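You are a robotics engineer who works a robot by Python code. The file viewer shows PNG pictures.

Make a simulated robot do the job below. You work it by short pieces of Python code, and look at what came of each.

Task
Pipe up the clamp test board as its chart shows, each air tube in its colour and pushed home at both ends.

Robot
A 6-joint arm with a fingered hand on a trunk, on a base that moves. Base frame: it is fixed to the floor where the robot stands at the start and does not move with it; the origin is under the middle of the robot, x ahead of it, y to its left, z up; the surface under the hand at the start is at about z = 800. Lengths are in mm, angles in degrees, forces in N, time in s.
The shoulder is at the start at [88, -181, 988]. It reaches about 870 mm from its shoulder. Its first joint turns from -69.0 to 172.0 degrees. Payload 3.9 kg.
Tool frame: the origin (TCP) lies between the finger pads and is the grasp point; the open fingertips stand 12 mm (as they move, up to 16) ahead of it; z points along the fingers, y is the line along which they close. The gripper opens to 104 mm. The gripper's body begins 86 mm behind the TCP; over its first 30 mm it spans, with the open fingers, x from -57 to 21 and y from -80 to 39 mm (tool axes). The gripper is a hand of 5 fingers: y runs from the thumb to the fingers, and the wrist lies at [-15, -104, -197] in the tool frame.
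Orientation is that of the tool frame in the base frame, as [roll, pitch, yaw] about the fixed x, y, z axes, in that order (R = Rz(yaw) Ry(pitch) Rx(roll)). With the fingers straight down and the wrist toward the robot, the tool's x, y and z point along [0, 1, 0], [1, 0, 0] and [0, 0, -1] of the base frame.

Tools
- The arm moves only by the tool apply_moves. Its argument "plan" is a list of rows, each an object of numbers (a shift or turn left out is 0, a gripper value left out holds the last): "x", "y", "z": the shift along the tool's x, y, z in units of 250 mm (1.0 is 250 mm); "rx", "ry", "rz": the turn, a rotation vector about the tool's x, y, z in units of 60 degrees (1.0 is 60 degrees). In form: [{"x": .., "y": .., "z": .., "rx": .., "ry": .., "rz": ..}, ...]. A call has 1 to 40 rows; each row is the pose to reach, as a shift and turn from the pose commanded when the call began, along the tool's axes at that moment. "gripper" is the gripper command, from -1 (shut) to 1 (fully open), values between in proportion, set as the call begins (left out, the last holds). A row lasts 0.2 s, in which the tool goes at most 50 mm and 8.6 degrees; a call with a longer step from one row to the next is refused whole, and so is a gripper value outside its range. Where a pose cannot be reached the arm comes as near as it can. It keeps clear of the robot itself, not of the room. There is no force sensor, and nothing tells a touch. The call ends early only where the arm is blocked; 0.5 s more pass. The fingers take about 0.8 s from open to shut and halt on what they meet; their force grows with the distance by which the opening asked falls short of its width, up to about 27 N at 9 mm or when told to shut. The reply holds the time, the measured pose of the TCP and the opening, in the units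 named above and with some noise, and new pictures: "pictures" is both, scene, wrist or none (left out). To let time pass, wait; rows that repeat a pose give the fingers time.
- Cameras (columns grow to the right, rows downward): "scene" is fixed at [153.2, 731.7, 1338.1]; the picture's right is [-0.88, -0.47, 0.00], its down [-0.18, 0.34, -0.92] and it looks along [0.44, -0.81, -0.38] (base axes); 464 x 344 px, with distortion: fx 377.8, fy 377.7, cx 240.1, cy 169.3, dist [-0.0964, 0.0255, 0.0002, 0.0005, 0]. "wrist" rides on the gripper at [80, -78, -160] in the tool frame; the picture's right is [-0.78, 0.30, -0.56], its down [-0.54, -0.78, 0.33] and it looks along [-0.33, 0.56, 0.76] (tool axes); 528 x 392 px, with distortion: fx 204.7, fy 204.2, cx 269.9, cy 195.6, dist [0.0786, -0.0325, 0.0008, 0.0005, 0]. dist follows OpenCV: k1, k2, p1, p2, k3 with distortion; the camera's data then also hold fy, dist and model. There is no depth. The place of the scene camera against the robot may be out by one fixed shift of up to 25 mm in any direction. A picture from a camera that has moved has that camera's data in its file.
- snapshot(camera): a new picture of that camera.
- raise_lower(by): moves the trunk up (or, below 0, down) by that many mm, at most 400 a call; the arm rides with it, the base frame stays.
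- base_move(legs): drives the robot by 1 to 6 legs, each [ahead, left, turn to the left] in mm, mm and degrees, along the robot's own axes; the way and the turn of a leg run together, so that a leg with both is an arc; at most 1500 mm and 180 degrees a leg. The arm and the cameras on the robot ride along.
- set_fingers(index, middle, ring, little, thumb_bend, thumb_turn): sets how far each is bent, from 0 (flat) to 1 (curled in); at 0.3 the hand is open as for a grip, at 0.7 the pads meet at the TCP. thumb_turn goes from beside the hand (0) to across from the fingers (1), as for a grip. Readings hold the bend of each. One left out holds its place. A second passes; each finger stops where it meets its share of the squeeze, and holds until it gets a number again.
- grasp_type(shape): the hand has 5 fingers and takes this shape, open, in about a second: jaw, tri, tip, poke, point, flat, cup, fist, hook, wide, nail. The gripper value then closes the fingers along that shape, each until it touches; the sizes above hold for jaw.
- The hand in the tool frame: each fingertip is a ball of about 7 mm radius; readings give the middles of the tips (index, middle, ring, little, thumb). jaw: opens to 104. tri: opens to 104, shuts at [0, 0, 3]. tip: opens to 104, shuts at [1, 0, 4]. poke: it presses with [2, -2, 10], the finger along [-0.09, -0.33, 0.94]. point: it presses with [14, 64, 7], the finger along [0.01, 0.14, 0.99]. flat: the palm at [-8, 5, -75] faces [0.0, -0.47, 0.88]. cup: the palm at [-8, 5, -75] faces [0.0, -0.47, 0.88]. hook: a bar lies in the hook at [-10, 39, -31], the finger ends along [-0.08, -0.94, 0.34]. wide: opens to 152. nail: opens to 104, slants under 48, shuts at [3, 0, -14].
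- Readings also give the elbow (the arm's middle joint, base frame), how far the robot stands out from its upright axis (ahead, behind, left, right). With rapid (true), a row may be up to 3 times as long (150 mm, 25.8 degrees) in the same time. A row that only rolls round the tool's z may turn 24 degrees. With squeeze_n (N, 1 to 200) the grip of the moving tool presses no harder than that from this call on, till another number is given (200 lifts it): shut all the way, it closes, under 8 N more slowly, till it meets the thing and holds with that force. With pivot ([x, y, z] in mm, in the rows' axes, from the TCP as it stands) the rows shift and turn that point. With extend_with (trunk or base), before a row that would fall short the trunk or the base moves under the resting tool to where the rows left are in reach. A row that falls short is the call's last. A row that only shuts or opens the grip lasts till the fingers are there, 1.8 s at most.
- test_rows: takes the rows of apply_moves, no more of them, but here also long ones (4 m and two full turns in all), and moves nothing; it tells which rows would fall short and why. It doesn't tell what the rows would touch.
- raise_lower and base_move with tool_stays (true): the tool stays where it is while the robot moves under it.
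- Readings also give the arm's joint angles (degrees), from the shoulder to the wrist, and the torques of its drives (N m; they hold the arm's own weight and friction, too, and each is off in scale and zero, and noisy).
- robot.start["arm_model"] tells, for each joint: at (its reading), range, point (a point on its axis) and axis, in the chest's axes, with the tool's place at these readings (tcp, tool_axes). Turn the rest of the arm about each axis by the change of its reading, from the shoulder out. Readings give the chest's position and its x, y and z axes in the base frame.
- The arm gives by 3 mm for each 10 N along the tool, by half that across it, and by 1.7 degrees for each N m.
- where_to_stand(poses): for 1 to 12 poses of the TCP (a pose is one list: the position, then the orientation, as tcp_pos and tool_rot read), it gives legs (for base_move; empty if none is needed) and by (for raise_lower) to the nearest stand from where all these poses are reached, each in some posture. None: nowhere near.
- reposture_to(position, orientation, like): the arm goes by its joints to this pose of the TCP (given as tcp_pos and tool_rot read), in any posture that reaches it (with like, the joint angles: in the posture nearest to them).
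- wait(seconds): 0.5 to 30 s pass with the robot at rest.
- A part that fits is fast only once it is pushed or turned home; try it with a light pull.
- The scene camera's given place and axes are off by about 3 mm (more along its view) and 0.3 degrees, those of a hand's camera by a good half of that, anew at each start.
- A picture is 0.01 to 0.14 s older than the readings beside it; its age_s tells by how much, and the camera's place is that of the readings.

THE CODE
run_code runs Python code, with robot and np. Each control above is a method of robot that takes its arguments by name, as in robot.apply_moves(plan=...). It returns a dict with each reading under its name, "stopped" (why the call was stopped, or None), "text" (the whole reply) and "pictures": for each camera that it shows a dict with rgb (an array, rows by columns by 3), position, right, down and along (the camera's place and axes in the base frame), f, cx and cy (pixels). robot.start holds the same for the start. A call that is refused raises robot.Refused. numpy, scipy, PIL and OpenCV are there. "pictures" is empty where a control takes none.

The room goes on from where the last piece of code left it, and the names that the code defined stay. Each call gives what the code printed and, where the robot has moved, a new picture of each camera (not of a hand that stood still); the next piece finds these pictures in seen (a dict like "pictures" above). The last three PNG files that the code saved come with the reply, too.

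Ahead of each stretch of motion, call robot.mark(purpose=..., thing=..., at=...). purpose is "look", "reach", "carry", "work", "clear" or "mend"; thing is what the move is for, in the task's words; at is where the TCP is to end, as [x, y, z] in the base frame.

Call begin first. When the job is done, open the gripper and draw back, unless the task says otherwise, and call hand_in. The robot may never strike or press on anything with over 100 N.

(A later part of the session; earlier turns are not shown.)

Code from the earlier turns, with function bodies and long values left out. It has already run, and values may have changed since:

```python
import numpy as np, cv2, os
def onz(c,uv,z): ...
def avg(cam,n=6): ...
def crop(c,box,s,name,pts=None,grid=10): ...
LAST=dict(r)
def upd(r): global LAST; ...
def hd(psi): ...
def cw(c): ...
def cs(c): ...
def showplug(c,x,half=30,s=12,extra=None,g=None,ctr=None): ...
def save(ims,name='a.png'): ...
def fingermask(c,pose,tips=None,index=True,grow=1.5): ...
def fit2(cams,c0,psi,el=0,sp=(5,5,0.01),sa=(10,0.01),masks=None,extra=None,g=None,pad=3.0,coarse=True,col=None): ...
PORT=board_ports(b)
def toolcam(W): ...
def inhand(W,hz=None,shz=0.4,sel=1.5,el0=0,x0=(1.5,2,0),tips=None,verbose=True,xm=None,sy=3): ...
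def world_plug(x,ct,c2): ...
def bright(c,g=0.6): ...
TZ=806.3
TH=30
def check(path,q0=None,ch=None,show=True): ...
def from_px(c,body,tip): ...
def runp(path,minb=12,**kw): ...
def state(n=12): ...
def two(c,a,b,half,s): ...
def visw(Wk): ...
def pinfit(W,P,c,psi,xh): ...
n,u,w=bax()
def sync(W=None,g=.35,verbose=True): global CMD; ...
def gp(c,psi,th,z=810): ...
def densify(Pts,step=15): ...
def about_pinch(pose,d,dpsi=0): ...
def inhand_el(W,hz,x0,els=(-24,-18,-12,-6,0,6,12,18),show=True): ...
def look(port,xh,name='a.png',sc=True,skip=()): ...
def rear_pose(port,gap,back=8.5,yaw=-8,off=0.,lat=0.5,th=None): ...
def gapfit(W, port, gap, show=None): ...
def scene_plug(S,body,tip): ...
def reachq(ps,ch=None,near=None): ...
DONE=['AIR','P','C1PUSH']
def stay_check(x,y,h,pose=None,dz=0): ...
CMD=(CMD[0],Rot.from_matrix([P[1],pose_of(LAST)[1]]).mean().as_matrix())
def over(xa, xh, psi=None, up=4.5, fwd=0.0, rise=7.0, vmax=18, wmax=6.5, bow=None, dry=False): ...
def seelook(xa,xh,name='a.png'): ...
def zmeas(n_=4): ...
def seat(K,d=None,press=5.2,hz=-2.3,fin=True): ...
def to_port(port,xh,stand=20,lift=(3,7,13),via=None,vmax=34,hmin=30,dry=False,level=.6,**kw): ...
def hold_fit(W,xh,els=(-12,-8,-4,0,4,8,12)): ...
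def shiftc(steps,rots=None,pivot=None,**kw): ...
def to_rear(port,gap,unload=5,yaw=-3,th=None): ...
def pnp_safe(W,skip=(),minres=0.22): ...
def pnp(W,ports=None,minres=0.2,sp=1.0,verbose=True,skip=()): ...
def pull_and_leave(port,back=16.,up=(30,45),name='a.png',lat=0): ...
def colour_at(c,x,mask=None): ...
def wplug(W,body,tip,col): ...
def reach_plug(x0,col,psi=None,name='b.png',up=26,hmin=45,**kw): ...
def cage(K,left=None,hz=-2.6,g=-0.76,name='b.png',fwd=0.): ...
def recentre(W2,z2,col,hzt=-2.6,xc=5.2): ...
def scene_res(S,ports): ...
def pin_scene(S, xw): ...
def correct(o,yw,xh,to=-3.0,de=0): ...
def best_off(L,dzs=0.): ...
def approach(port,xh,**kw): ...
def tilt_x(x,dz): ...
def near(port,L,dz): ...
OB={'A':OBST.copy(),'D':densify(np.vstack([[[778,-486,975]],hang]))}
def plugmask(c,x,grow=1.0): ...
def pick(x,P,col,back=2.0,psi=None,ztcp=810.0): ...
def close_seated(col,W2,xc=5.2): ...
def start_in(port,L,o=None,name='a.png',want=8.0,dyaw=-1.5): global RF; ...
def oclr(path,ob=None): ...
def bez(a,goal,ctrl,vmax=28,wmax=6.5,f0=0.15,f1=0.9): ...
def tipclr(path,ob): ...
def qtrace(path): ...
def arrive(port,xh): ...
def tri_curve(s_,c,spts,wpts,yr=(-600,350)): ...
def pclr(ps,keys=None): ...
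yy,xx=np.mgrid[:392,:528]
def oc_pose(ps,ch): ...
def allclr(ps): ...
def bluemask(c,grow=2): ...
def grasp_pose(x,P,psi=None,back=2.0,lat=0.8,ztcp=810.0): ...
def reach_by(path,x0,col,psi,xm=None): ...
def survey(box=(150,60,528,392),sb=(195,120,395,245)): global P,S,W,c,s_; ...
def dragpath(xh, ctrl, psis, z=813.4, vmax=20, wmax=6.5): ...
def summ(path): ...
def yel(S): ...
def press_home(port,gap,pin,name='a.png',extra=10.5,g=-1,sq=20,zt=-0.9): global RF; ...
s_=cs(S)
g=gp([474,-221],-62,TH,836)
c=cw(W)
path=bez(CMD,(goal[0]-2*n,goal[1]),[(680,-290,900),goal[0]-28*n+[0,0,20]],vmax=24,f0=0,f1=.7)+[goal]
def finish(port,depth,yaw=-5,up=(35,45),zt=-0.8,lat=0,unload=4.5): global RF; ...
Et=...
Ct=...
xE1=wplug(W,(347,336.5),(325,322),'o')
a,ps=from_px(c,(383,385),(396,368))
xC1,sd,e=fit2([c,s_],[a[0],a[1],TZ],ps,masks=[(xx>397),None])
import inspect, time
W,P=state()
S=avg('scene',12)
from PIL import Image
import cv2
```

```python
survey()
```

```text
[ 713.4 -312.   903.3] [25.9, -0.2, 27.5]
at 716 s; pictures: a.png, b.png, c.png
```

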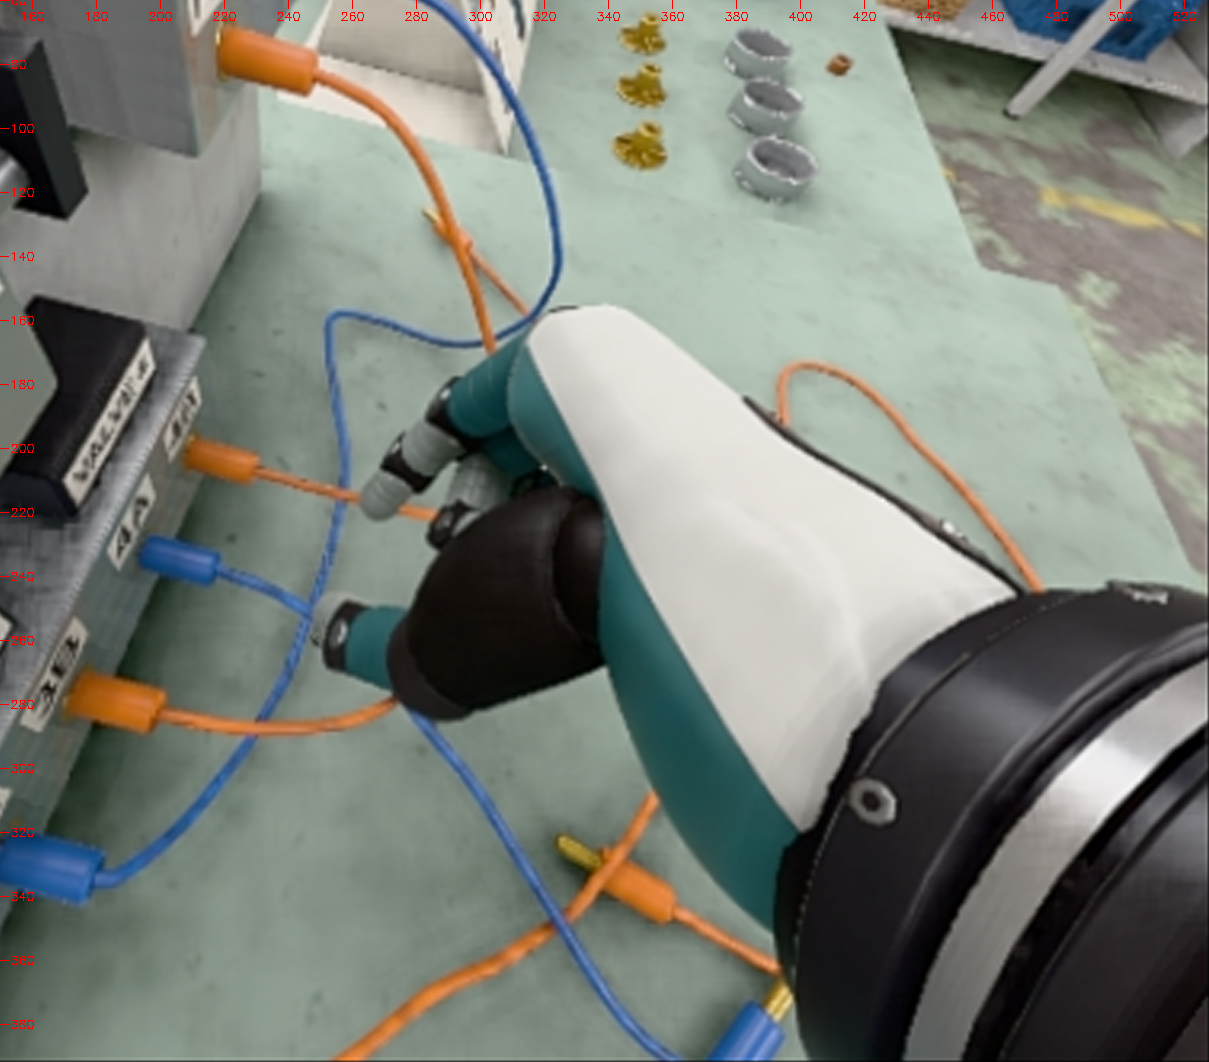

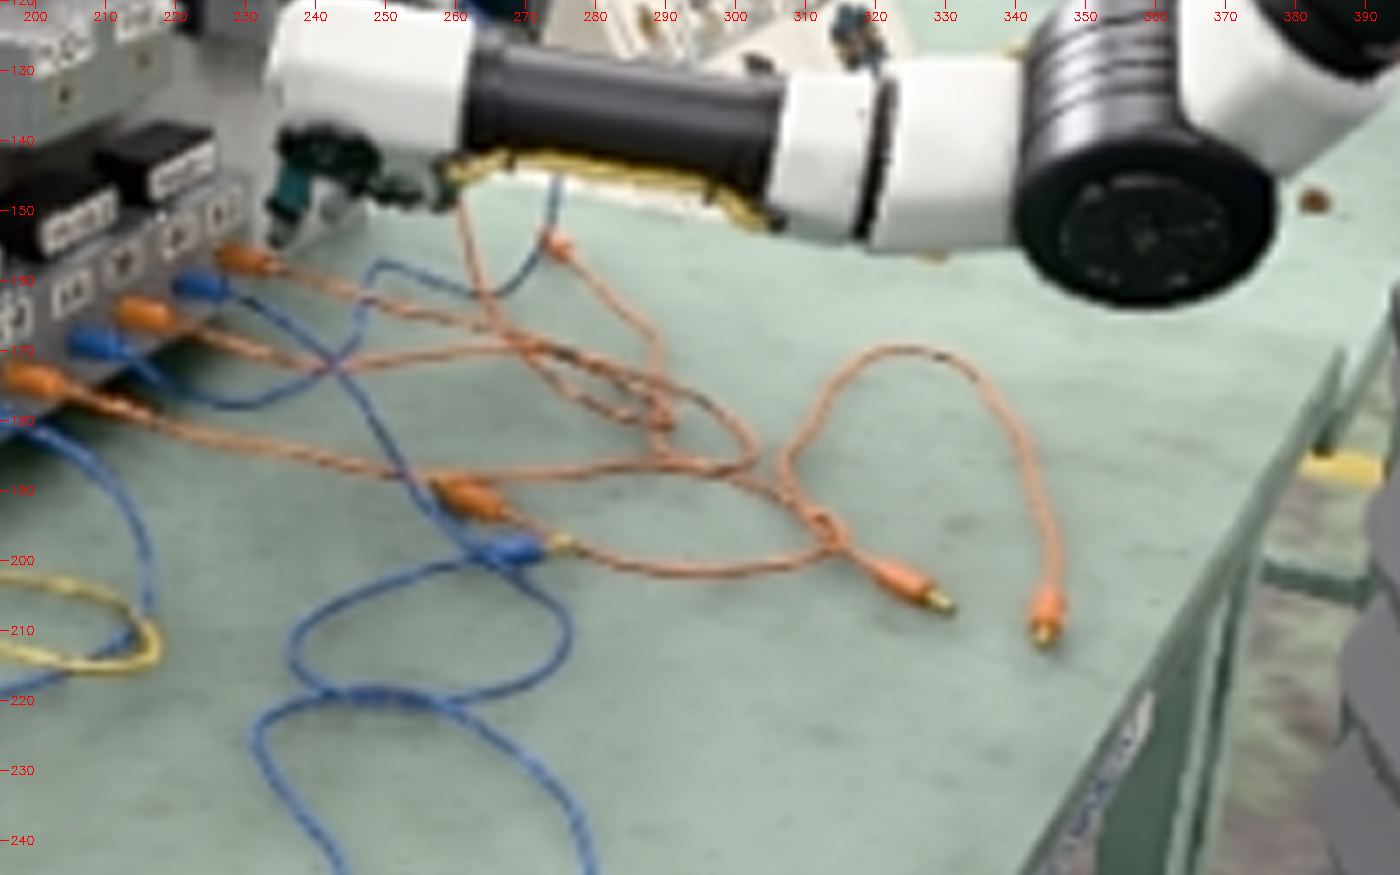

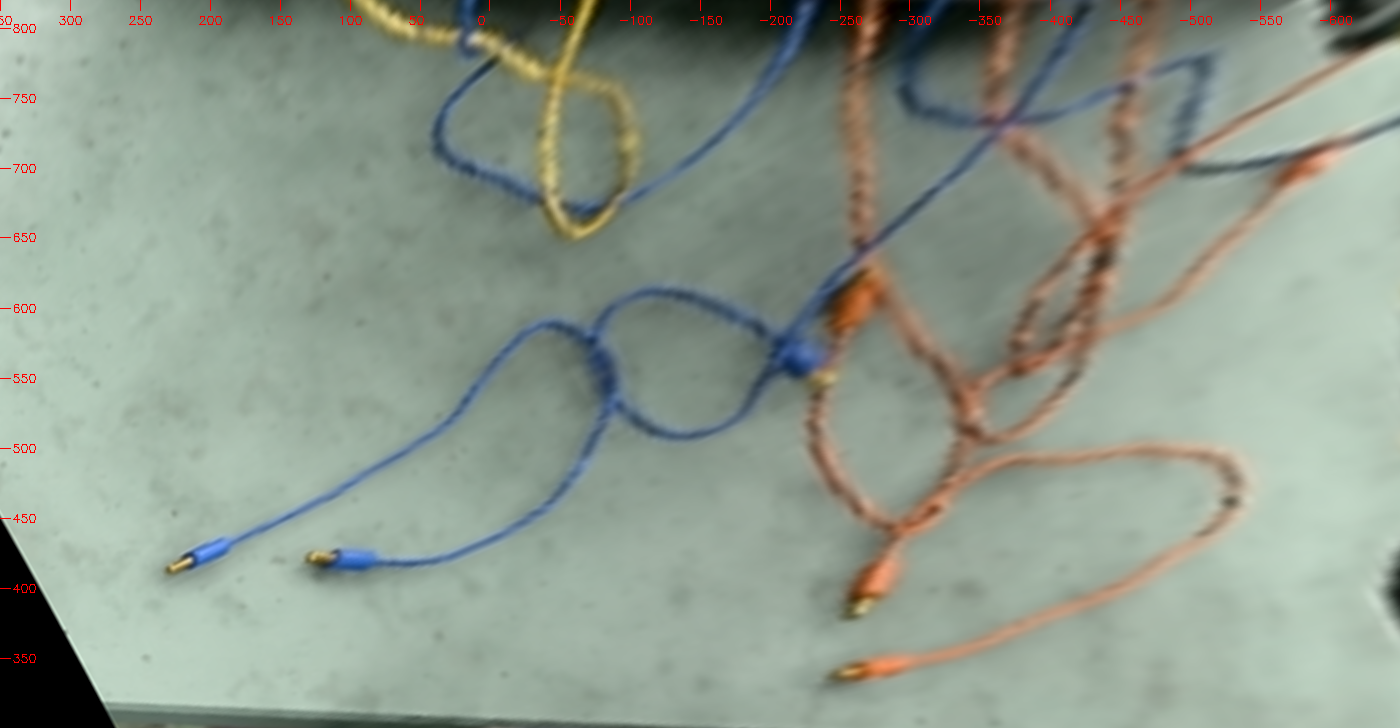

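```python
print(np.round(Ct));print(np.round(Et));print(xE1,xC1)
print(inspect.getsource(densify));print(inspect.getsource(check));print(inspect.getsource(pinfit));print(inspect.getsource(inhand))
THING='orange tube from 2B, its free plug for CLAMP 1 PULL'
g=gp(xE1[:2]-8*hd(xE1[3]),-14,TH,838)
path=bez(CMD,g,[(660,-285,905),(590,-250,885)],26,6,0.1,0.9)
qtrace(path);summ(path);print(allclr(gp(xE1,-14,TH,810)))
for ps in (15,22,28): print(ps,allclr(gp(xC1,ps,TH,822)))
```

```text
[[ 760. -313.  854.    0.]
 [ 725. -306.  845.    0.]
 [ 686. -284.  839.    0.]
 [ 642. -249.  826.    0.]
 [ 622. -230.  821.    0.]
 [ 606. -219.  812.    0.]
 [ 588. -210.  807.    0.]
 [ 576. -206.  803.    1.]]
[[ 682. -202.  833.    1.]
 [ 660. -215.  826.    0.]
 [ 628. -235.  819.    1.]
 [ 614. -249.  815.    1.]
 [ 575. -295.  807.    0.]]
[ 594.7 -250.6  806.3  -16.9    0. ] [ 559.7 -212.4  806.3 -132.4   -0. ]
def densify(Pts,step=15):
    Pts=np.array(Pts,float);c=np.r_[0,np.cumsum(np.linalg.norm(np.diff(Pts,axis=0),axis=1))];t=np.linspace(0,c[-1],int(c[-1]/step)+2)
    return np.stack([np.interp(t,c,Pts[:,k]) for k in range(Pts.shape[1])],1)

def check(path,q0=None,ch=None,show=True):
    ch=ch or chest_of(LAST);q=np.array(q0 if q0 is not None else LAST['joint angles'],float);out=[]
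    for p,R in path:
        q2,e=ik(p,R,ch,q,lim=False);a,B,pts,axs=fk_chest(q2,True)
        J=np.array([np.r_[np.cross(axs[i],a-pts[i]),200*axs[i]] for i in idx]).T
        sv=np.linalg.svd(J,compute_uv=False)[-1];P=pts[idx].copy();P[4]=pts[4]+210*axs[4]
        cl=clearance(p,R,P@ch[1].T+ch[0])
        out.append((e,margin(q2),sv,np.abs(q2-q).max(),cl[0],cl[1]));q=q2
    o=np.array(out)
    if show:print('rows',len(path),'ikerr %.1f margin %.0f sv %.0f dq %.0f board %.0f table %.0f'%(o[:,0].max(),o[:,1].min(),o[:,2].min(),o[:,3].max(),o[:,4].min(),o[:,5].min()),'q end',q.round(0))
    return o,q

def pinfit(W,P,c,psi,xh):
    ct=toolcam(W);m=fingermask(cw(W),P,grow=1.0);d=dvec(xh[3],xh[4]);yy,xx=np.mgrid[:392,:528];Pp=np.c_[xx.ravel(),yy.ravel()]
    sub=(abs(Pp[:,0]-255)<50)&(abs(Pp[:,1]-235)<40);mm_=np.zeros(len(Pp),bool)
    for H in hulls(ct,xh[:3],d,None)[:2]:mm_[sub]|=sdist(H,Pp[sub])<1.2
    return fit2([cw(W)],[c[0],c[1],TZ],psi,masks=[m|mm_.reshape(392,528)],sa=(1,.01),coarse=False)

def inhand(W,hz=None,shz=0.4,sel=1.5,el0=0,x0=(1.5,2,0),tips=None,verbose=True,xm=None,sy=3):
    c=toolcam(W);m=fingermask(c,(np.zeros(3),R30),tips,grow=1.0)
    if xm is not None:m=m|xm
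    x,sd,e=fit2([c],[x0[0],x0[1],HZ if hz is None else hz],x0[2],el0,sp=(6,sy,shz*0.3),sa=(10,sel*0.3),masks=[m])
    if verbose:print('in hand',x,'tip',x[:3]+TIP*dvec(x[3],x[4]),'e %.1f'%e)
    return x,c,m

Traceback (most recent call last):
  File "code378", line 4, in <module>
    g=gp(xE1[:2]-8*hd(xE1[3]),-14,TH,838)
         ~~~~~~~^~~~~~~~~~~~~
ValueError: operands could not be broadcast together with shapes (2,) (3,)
at 716 s; pictures: none, as the robot has not moved
```

```python
OB['C']=densify(Ct[:,:3],10);OBST=np.vstack(list(OB.values()))
g=gp(xE1[:3]-8*hd(xE1[3]),-14,TH,838)
path=bez(CMD,g,[(660,-285,905),(590,-250,885)],26,6,0.1,0.9)
qtrace(path);summ(path);print(allclr(gp(xE1,-14,TH,810)))
for ps in (15,22,28): print(ps,allclr(gp(xC1,ps,TH,822)))
print(OB['E'].round(0)[::3])
```

```text
[ 703. -306.  904.] [-8. 28. -0.] [ 22.  29.   0.  74. -18. -91. 124.] [ 0. 24. 88.  2.]
[ 680. -295.  902.] [-8. 28. -0.] [ 18.  27.   0.  80. -19. -95. 125.] [ 0. 20. 90.  6.]
[ 657. -284.  897.] [-10.  28.  -0.] [ 15.  26.   0.  84. -20. -98. 127.] [ 0. 17. 92.  5.]
[ 635. -273.  891.] [-11.  28.  -0.] [  12.   24.    0.   88.  -22. -101.  129.] [ 0. 14. 93.  4.]
[ 614. -262.  880.] [-13.  28.  -0.] [  10.   21.    0.   90.  -25. -102.  131.] [ 0. 13. 95.  2.]
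[ 596. -253.  865.] [-14.  28.  -0.] [   8.   19.    0.   91.  -27. -102.  133.] [ 0. 13. 98.  3.]
[ 587. -249.  848.] [-14.  28.   0.] [   6.   17.    0.   90.  -28. -101.  134.] [  0.  14. 100.   2.]
[ 585. -248.  838.] [-14.  28.   0.] [   6.   16.    0.   89.  -29. -100.  135.] [  0.  15. 101.   1.]
rows 8 ikerr 0.0 margin 13 sv 88 dq 6 board 75 table 42 q end [   6.   16.    0.   89.  -29. -100.  135.]
obst 14.0 pin 25
([7.0, 16.0, 0.0, 83.0, -29.0, -95.0, 138.0], 'mg 20 sv 102 board 168 table -1', {1: (7, [602.0, -217.0, 811.0]), 9: (10, [602.0, -217.0, 811.0])})
15 ([-9.0, 16.0, 0.0, 103.0, -28.0, -80.0, 119.0], 'mg 35 sv 94 board 220 table 11', {})
22 ([-12.0, 19.0, 0.0, 105.0, -24.0, -76.0, 115.0], 'mg 39 sv 92 board 216 table 11', {})
28 ([-15.0, 22.0, 0.0, 106.0, -21.0, -71.0, 112.0], 'mg 38 sv 90 board 213 table 11', {})
[[ 796. -177.  855.]
 [ 767. -177.  855.]
 [ 738. -180.  849.]
 [ 709. -183.  844.]
 [ 681. -191.  839.]
 [ 653. -200.  834.]
 [ 630. -217.  828.]
 [ 607. -235.  823.]]
at 716 s; pictures: none, as the robot has not moved
```

```python
x,W,P=reach_by(path,xE1,'orange',-14,xm=bluemask)
crop(bright(cw(W),.8),(180,170,380,340),6,'a.png',None,10)
```

```text
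rows 8 ikerr 0.0 margin 13 sv 88 dq 6 board 75 table 42 q end [   6.   16.    0.   89.  -29. -100.  135.]
t 718.3 tcp [586.3, -245.8, 838.1] rot [-179.5, -27.8, -14.5] open 23.4 stopped None
  q [6.1, 16.2, 0.0, 89.6, -28.8, -100.2, 135.1] base [25.9, -0.2, 27.5] trunk [-384.0, 73.0]
  bend [0.6, 0.93, 0.95, 0.96, 0.61, 1.0] tips [[-0.1, 20.2, 4.2], [-9.1, -4.1, -47.6], [-24.3, -7.3, -55.3], [-35.6, -8.9, -60.5], [-0.3, -19.6, 3.0]]
plug [ 596.2 -251.   806.3  -17.8   -0. ] e 14.7
measured - commanded [ 1.1  1.6 -0.6]
Traceback (most recent call last):
  File "code380", line 1, in <module>
    x,W,P=reach_by(path,xE1,'orange',-14,xm=bluemask)
          ~~~~~~~~^^^^^^^^^^^^^^^^^^^^^^^^^^^^^^^^^^^
  File "code325", line 8, in reach_by
    assert colour_at(c,x)==col and abs(x[3]-x0[3])<9 and np.linalg.norm(x[:2]-x0[:2])<8 and e<14,'plug not found'
           ^^^^^^^^^^^^^^^^^^^^^^^^^^^^^^^^^^^^^^^^^^^^^^^^^^^^^^^^^^^^^^^^^^^^^^^^^^^^^^^^^^^^^
AssertionError: plug not found
at 718 s; pictures: scene, wrist, b.png
```

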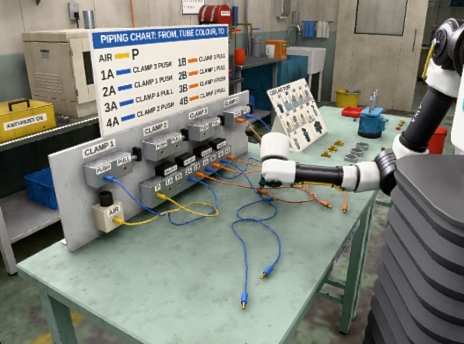

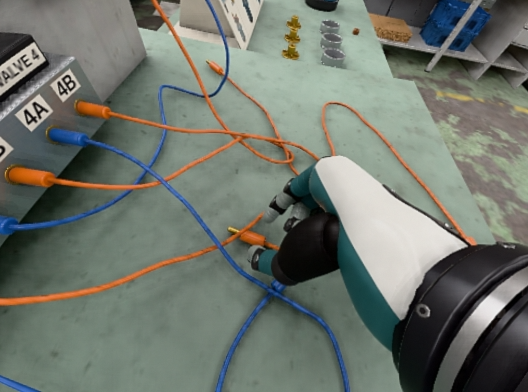

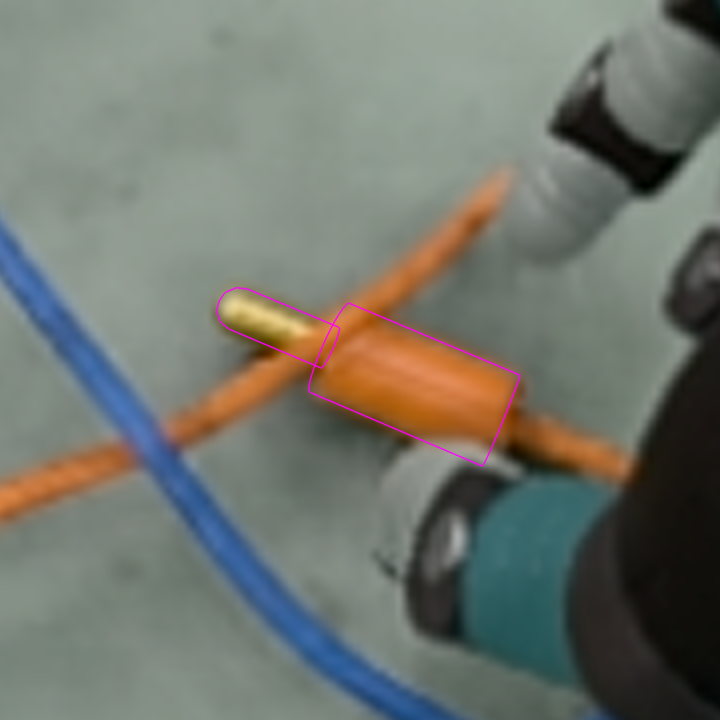

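```python
W,P=state(10);c=cw(W);x,sd,e=fit2([c],[596.2,-251,TZ],-17.8,masks=[fingermask(c,P)|bluemask(c)]);xE1=x.copy();print(x,e)
crop(bright(c,.8),(190,170,350,330),7,'a.png',None,10)
def rel(X,x): 
    d=np.atleast_2d(X)-x[:3];return np.c_[d@hd(x[3]),d@hd(x[3]+90),d[:,2]].round(1)
print(rel(onz(c,[(262,216),(250,225),(240,233),(220,245)],811),x))
print(rel(onz(c,[(220,245),(235,265),(255,282),(275,293)],812),x))
print(rel(P[0]+np.array(LAST['fingertips'])@P[1].T,x))
```

```text
[ 596.3 -251.   806.3  -17.8   -0. ] 14.636470898509387
[[ -0.6 -26.    4.7]
 [  7.1 -10.4   4.7]
 [ 12.8   2.2   4.7]
 [ 25.3  21.7   4.7]]
[[ 25.1  22.    5.7]
 [  2.8  33.5   5.7]
 [-20.8  40.    5.7]
 [-41.2  41.4   5.7]]
[[ -8.7 -19.   27.4]
 [-42.3   3.1  69.2]
 [-59.5   5.2  68.9]
 [-72.    6.   68.2]
 [-12.   20.7  28.6]]
at 718 s; pictures: a.png
```

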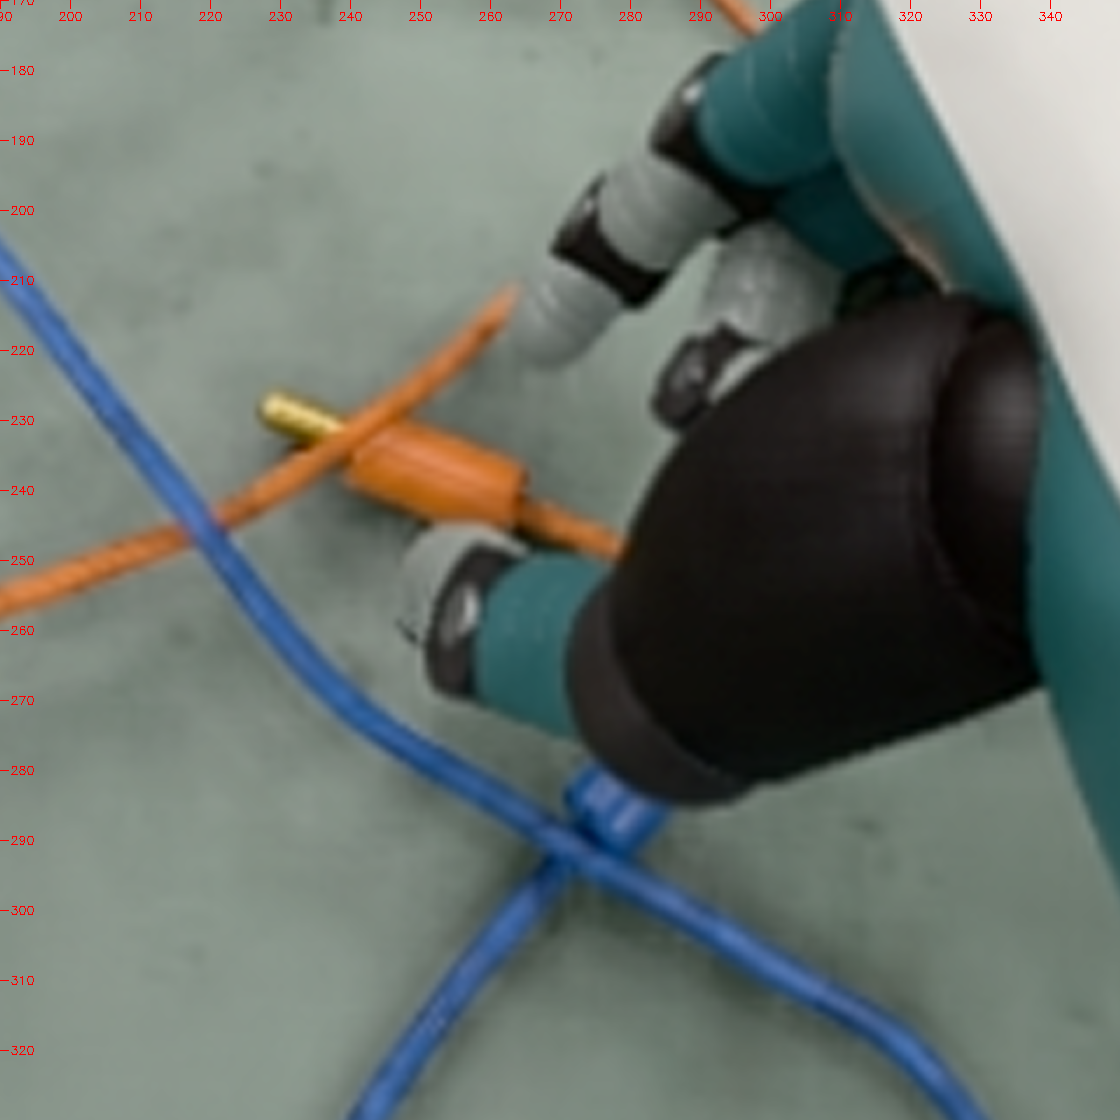

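```python
psi=-13
pg,R=grasp_pose(x,P,psi);d=hd(x[3])
robot.mark(purpose='reach',thing=THING,at=pg.round(0).tolist())
path=[(pg-11*d+[0,0,16],R),(pg-11*d+[0,0,7],R),(pg-10*d+[0,0,2],R),(pg-5*d,R),(pg,R)]
r=runp(path,minb=8)
r=upd(robot.apply_moves(plan=[dict(x=0)]*6,gripper=-1,squeeze_n=8))
W,P=state(8);xh,ct,m=inhand(W,hz=float(np.clip(806.35-(P[0][2]+r['tcp_pos'][2])/2,-6.3,-5.5)),x0=(5,2.5,-4));print('visw %.1f'%visw(W)[3],'z',r['tcp_pos'][2],P[0][2],r['fingertips'][0],r['fingertips'][4])
save([showplug(bright(ct,.8),xh,36,10)],'c.png')
```

```text
rows 5 ikerr 0.0 margin 18 sv 101 dq 3 board 170 table 14 q end [  6.  16.   0.  83. -29. -94. 137.]
t 719.7 tcp [591.7, -249.9, 812.6] rot [-179.3, -28.1, -13.6] open 24.4 stopped None
  q [6.0, 16.3, 0.0, 84.7, -28.3, -95.0, 136.9] base [25.9, -0.2, 27.5] trunk [-384.0, 73.0]
  bend [0.6, 0.93, 0.95, 0.96, 0.61, 1.0] tips [[0.5, 18.5, 4.1], [-9.1, -4.1, -47.6], [-24.3, -7.3, -55.3], [-35.6, -8.9, -60.5], [-0.3, -19.6, 3.0]]
in hand [ 4.4  2.3 -6.3 -2.7 -0.2] tip [33.2  1.  -6.4] e 17.6
visw 6.7 z 812.5 812.9324990531006 [1.4, 8.9, 5.3] [1.1, -11.4, 3.8]
at 721 s; pictures: scene, wrist, c.png
```

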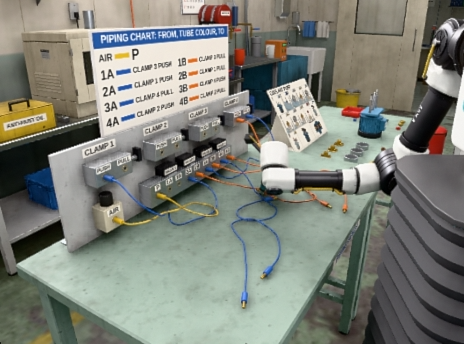

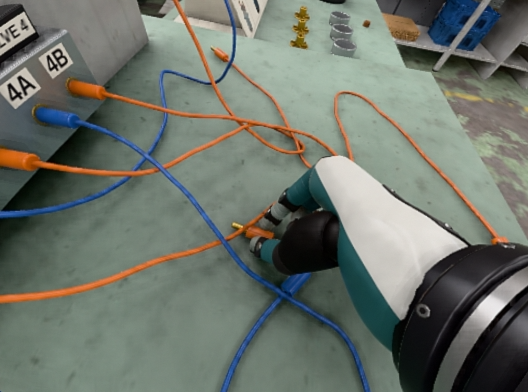

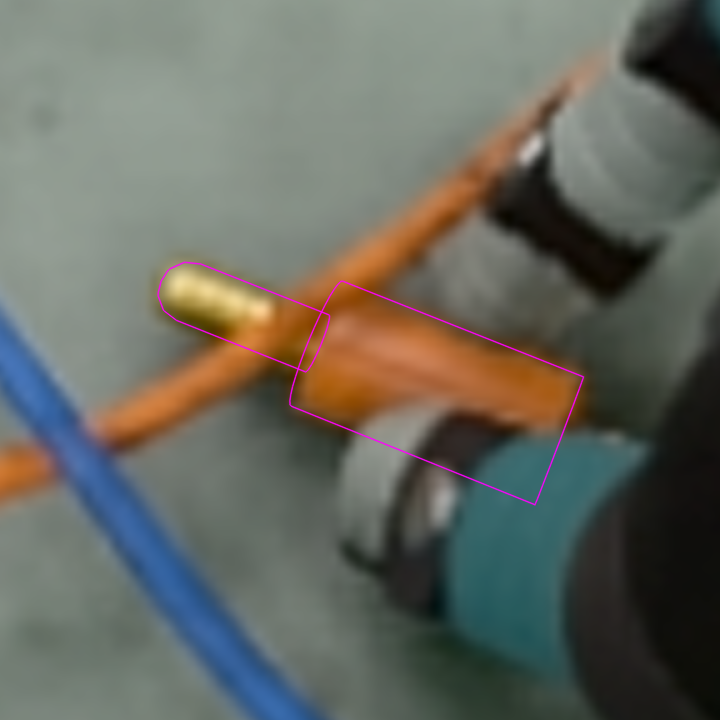

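```python
xh[1]=2.3
path=dragpath(xh,[(586,-248),(577,-247)],[-12,-6],vmax=8)
robot.mark(purpose='carry',thing=THING,at=path[-1][0].round(0).tolist())
r=runp(path,minb=8)
W,P=state(8);xh2,ct,m=inhand(W,hz=-6.2,x0=(4.4,2.3,-3));print('visw %.1f'%visw(W)[3],r['fingertips'][0],r['fingertips'][4])
save([showplug(bright(ct,.8),xh2,36,10)],'c.png');crop(bright(cw(W),.8),(190,170,350,330),7,'a.png',None,10)
S=avg('scene',24);crop(bright(cs(S),.85),(235,160,335,220),12,'b.png',None,10)
```

```text
rows 5 ikerr 0.0 margin 20 sv 100 dq 3 board 170 table 17 q end [ -0.  17.   0.  91. -29. -92. 133.]
t 723.4 tcp [572.4, -247.3, 813.6] rot [-179.7, -27.8, -6.4] open 0.1 stopped None
  q [-0.2, 16.6, 0.0, 92.1, -28.4, -92.5, 132.6] base [25.9, -0.2, 27.5] trunk [-384.0, 73.0]
  bend [0.66, 0.98, 1.0, 1.0, 0.69, 1.0] tips [[1.4, 8.9, 5.3], [-8.3, -2.8, -55.4], [-25.3, -5.9, -61.8], [-36.3, -6.5, -67.6], [-0.6, -11.4, 3.9]]
in hand [ 3.2  3.  -6.2  1.1  0. ] tip [32.1  3.5 -6.2] e 8.7
visw 6.4 [1.4, 8.9, 5.3] [-0.6, -11.4, 3.9]
at 723 s; pictures: scene, wrist, c.png, a.png, b.png
```

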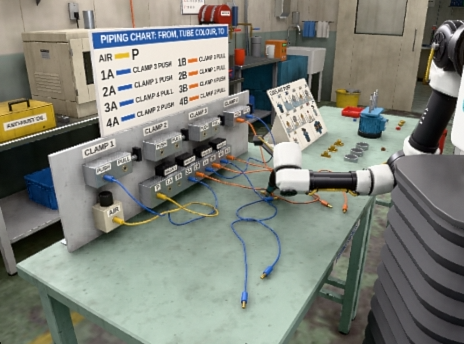

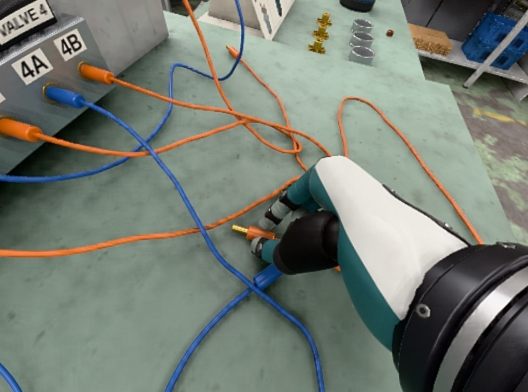

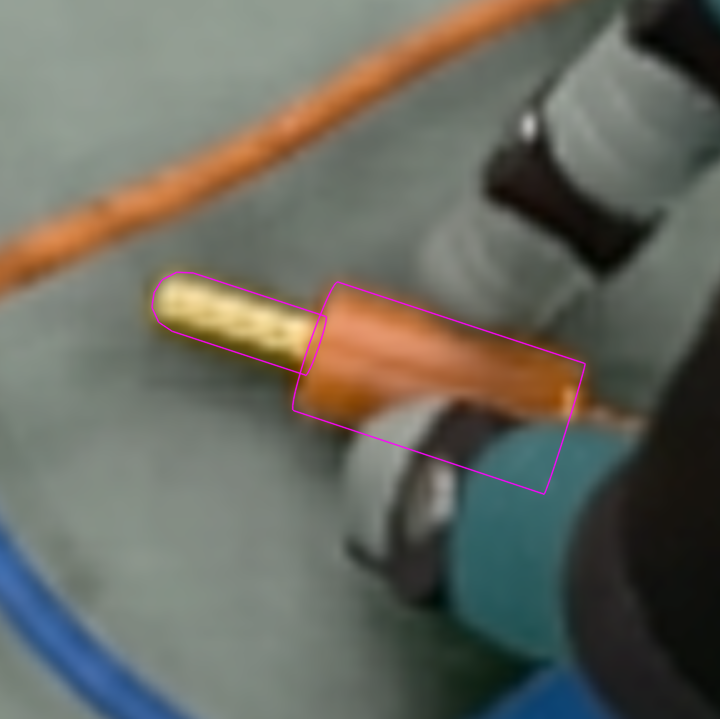

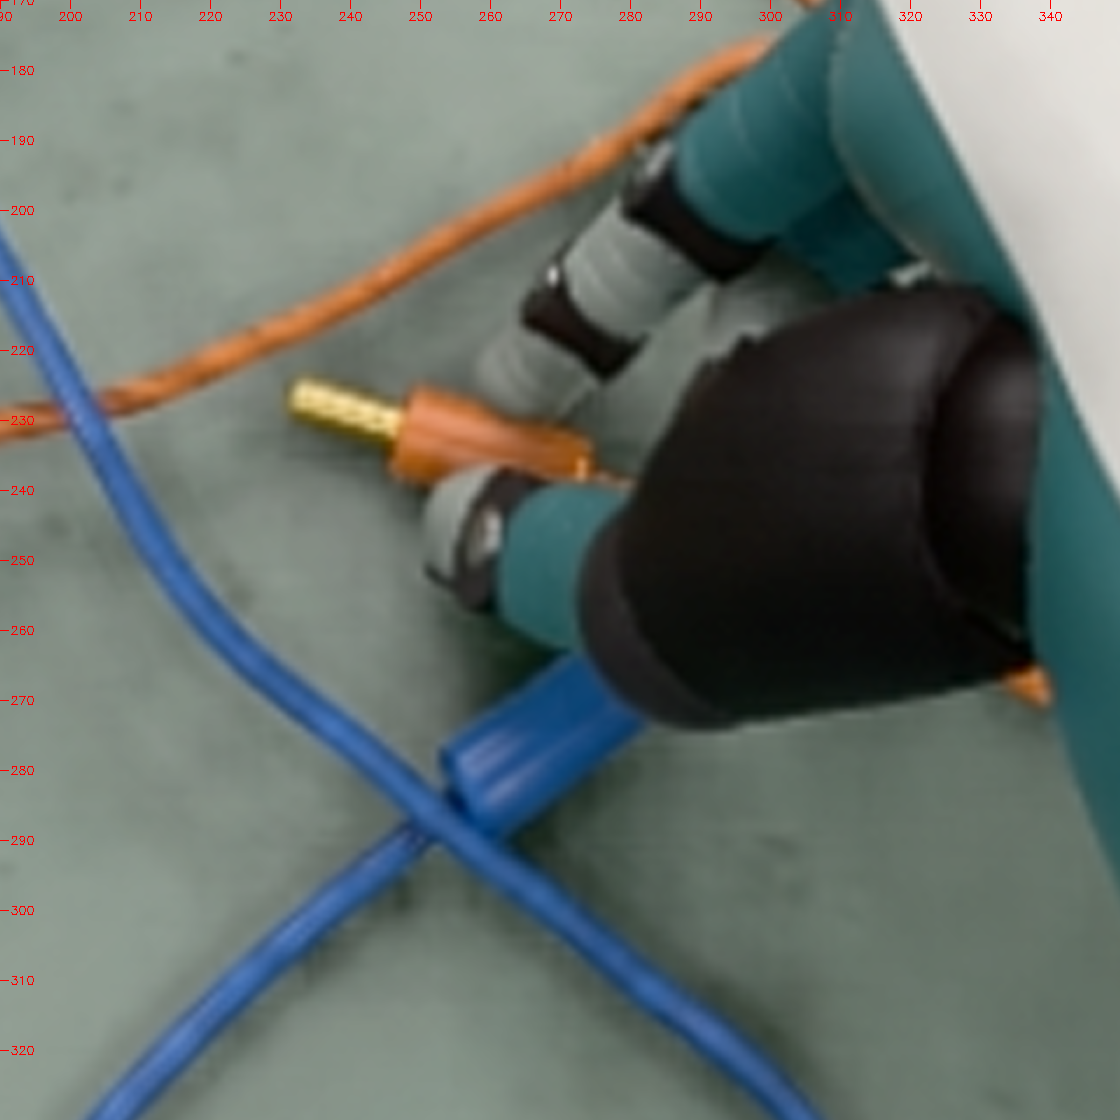

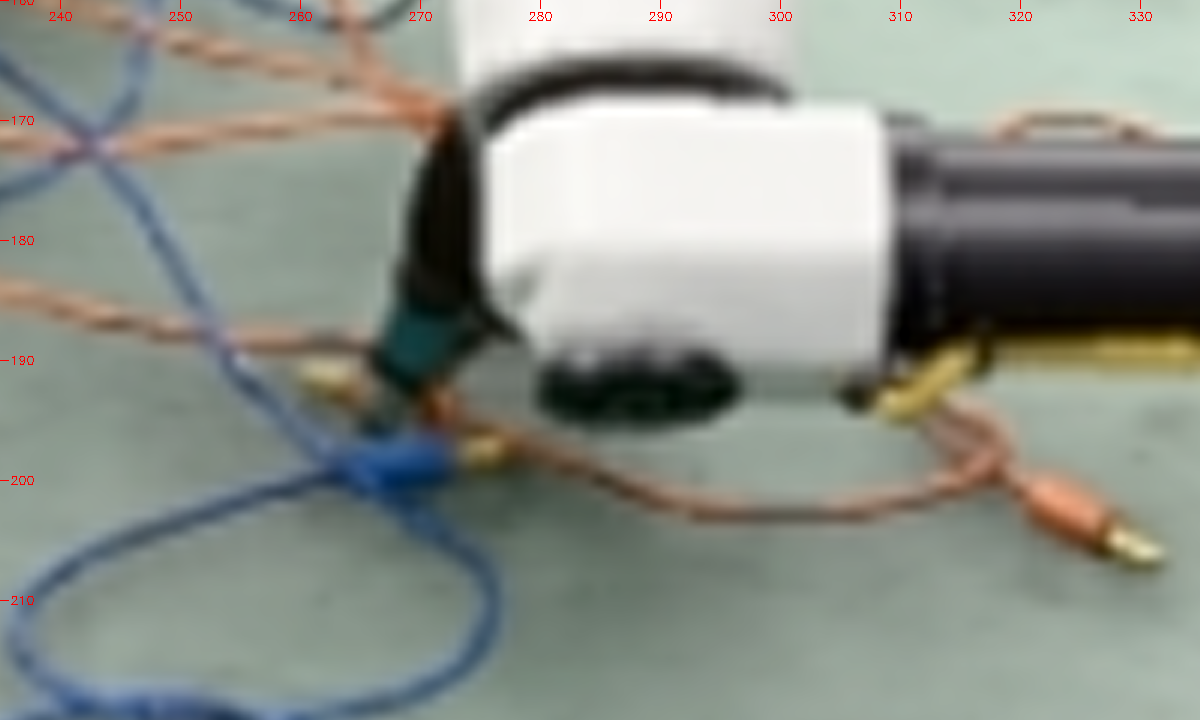

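```python
c=cw(W);m=fingermask(c,P);xa,sd,e=fit2([c],xC1[:3],xC1[3],masks=[m]);print(xa,sd,e,xC1)
xs,sd,e=fit2([cs(S)],xC1[:3],xC1[3]);print(xs,sd,e)
save([showplug(bright(c,.8),xa,40,9)],'a.png')
xh=xh2.copy();xh[1]=2.5
p_=over(xa,xh,psi=19,rise=2.5,vmax=12,dry=True);qtrace(p_)
```

```text
[ 565.3 -208.8  806.3 -127.5    0. ] [0.2 0.2 0.  1.3 0. ] 13.36953440618064 [ 559.7 -212.4  806.3 -132.4   -0. ]
[ 562.  -213.6  806.3 -134.3    0. ] [0.6 0.8 0.  2.8 0. ] 10.982187506174105
rows 9 ikerr 0.0 margin 21 sv 93 dq 4 board 199 table 20 q end [ -9.  18.   0. 103. -25. -79. 116.]
[ 572. -249.  816.] [-6. 28. -0.] [ -0.  17.   0.  91. -28. -92. 133.] [  0.  23. 100.   1.]
[ 572. -249.  818.] [-6. 28. -0.] [ -0.  17.   0.  92. -28. -92. 132.] [  0.  23. 100.   0.]
[ 572. -249.  822.] [-6. 28. -0.] [ -0.  17.   0.  93. -28. -93. 132.] [ 0. 22. 99.  1.]
[ 572. -249.  827.] [-6. 28. -0.] [ -0.  17.   0.  93. -28. -94. 132.] [ 0. 21. 99.  1.]
[ 571. -243.  830.] [-2. 28. -0.] [ -1.  17.   0.  95. -28. -92. 129.] [ 0. 23. 98.  2.]
[ 568. -233.  832.] [ 4. 28. -0.] [ -4.  18.   0.  99. -27. -88. 125.] [ 0. 27. 96.  4.]
[ 566. -224.  832.] [10. 28.  0.] [ -6.  18.   0. 101. -27. -84. 121.] [ 0. 31. 95.  4.]
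[ 564. -216.  831.] [15. 28. -0.] [ -8.  18.   0. 103. -26. -81. 118.] [ 0. 34. 94.  3.]
[ 563. -212.  830.] [18. 28.  0.] [ -9.  18.   0. 103. -25. -79. 116.] [ 0. 36. 93.  2.]
at 723 s; pictures: a.png
```

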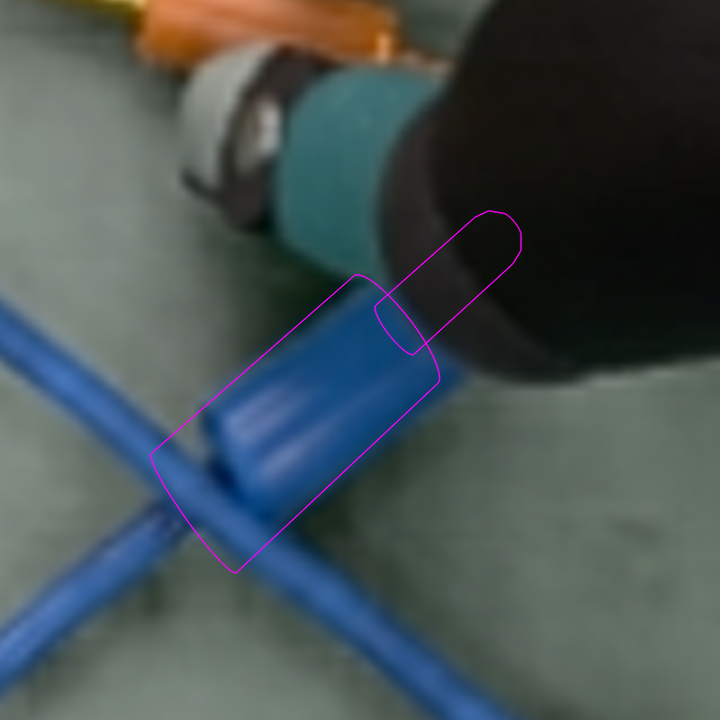

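```python
def linemask(pts,wd=7):
    m=np.zeros((392,528),np.uint8);cv2.polylines(m,[np.round(np.array(pts)*8).astype(np.int32)],False,1,wd,cv2.LINE_8,3);return m>0
lm=linemask([(225,265),(240,275),(252,286),(262,293),(280,305)],7)|linemask([(230,305),(252,288)],8)
xa,sd,e=fit2([c],[561.5,-213.2,TZ],-132,masks=[m|lm],coarse=False);print(xa,sd,e)
save([showplug(bright(c,.8),xa,40,9)],'a.png')
```

```text
[ 561.6 -212.6  806.3 -132.    -0. ] [0.3 0.5 0.  2.8 0. ] 4.283968357112953
at 723 s; pictures: a.png
```

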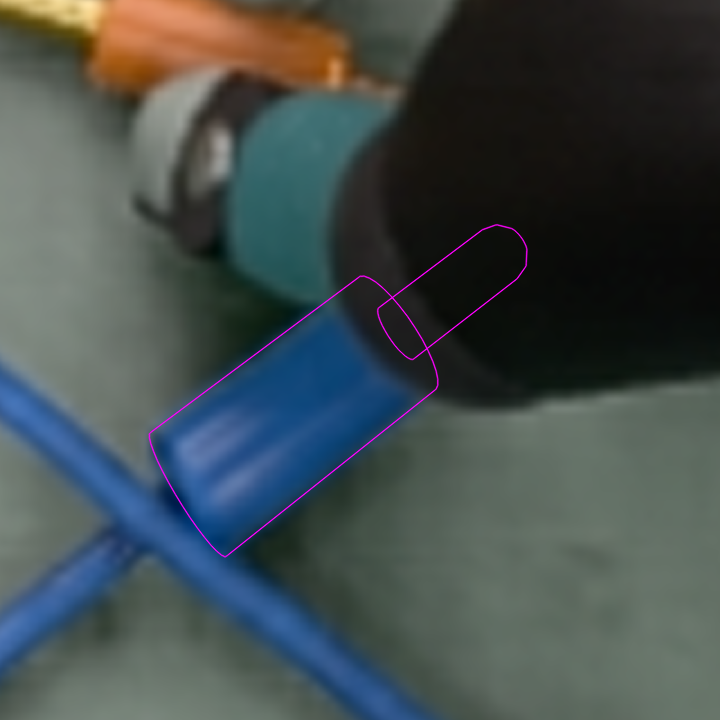

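```python
xC1=xa.copy();sync(W)
robot.mark(purpose='carry',thing=THING,at=[559,-213,830])
r=over(xa,xh,psi=21,rise=2.5,vmax=12)
W,P=state(10);print('visw %.1f'%visw(W)[3],r['fingertips'][0],r['fingertips'][4])
X,d=world_plug(xh,toolcam(W),cw(W));ps=np.degrees(np.arctan2(d[1],d[0]));dd=X-xa[:3];print(X,ps,'ahead %.1f left %.1f'%(dd@hd(48),dd@hd(138)))
save([two(cw(W),xa,np.r_[X,ps,0],45,11)],'a.png');crop(bright(W,.7),(215,195,305,285),11,'b.png',None,0)
```

```text
measured - commanded [ 0.4  1.4 -0.2]
rows 10 ikerr 0.0 margin 21 sv 92 dq 4 board 199 table 20 q end [-11.  20.   0. 105. -24. -78. 116.]
t 725.9 tcp [560.1, -217.2, 831.0] rot [-179.8, -28.0, 19.5] open 0.1 stopped None
  q [-11.1, 19.3, 0.0, 105.9, -24.2, -79.0, 116.0] base [25.9, -0.2, 27.5] trunk [-384.0, 73.0]
  bend [0.66, 0.98, 1.0, 1.0, 0.69, 1.0] tips [[1.4, 8.9, 5.3], [-8.3, -2.8, -55.4], [-25.3, -5.9, -61.8], [-36.3, -6.5, -67.6], [-0.6, -11.4, 3.9]]
visw 6.6 [1.4, 8.9, 5.3] [-0.6, -11.4, 3.9]
[ 562.7 -213.6  823.5] 20.748453402699877 ahead -0.1 left -1.5
at 726 s; pictures: scene, wrist, a.png, b.png
```

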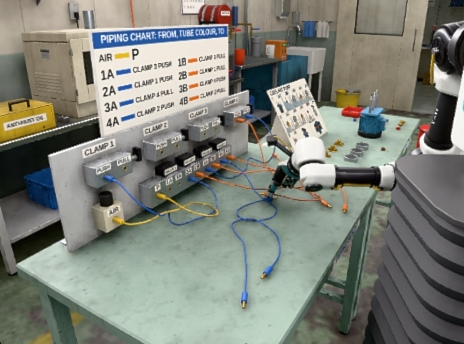

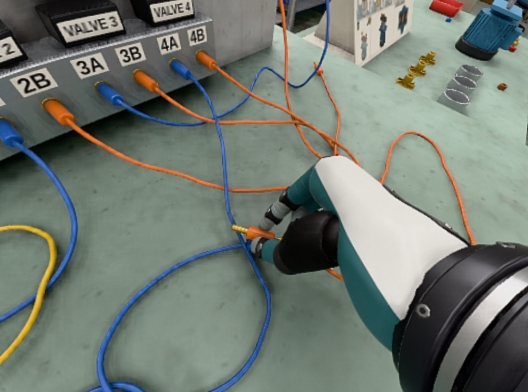

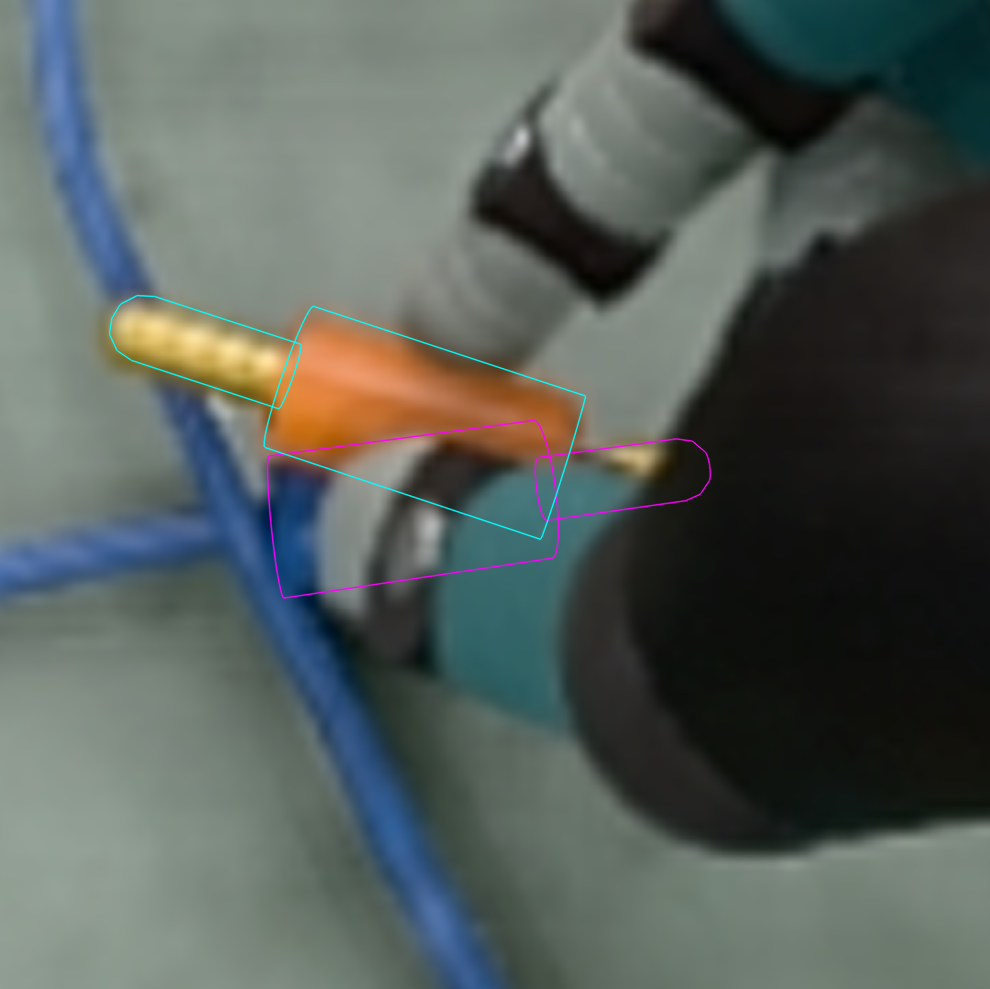

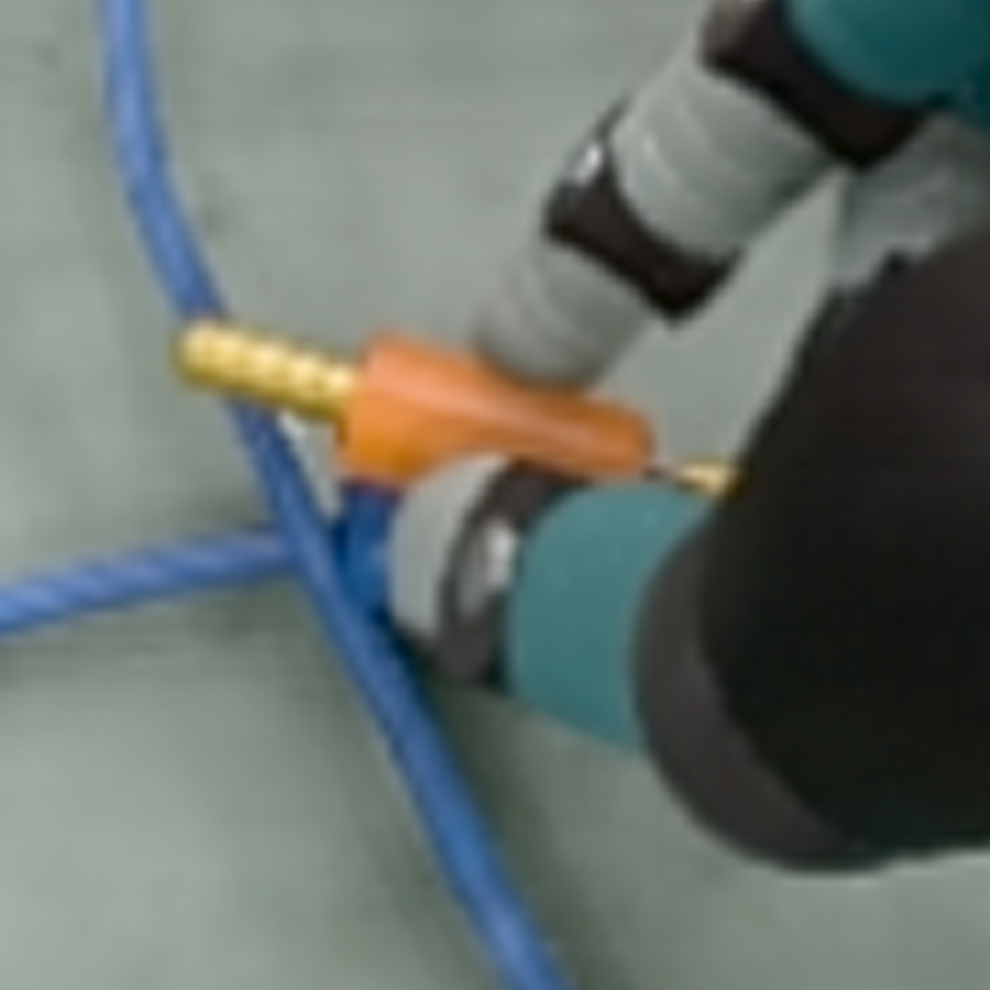

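```python
xa48=xa.copy();xa48[3]=48
K=dict(W=W,P=P,xh=xh,xa=xa48,X=X,psi=ps,z=(LAST['tcp_pos'][2]+P[0][2])/2,ahead=dd@hd(48),left=dd@hd(138))
z2,W2=cage(K,left=-1.1,hz=-2.6)
```

```text
contact z 829.8 (expected 825.2) -> hz -0.8 [0.8, 14.2, 4.3] [0.0, -14.4, 2.2] visw 9.9
at 729 s; pictures: scene, wrist, b.png
```

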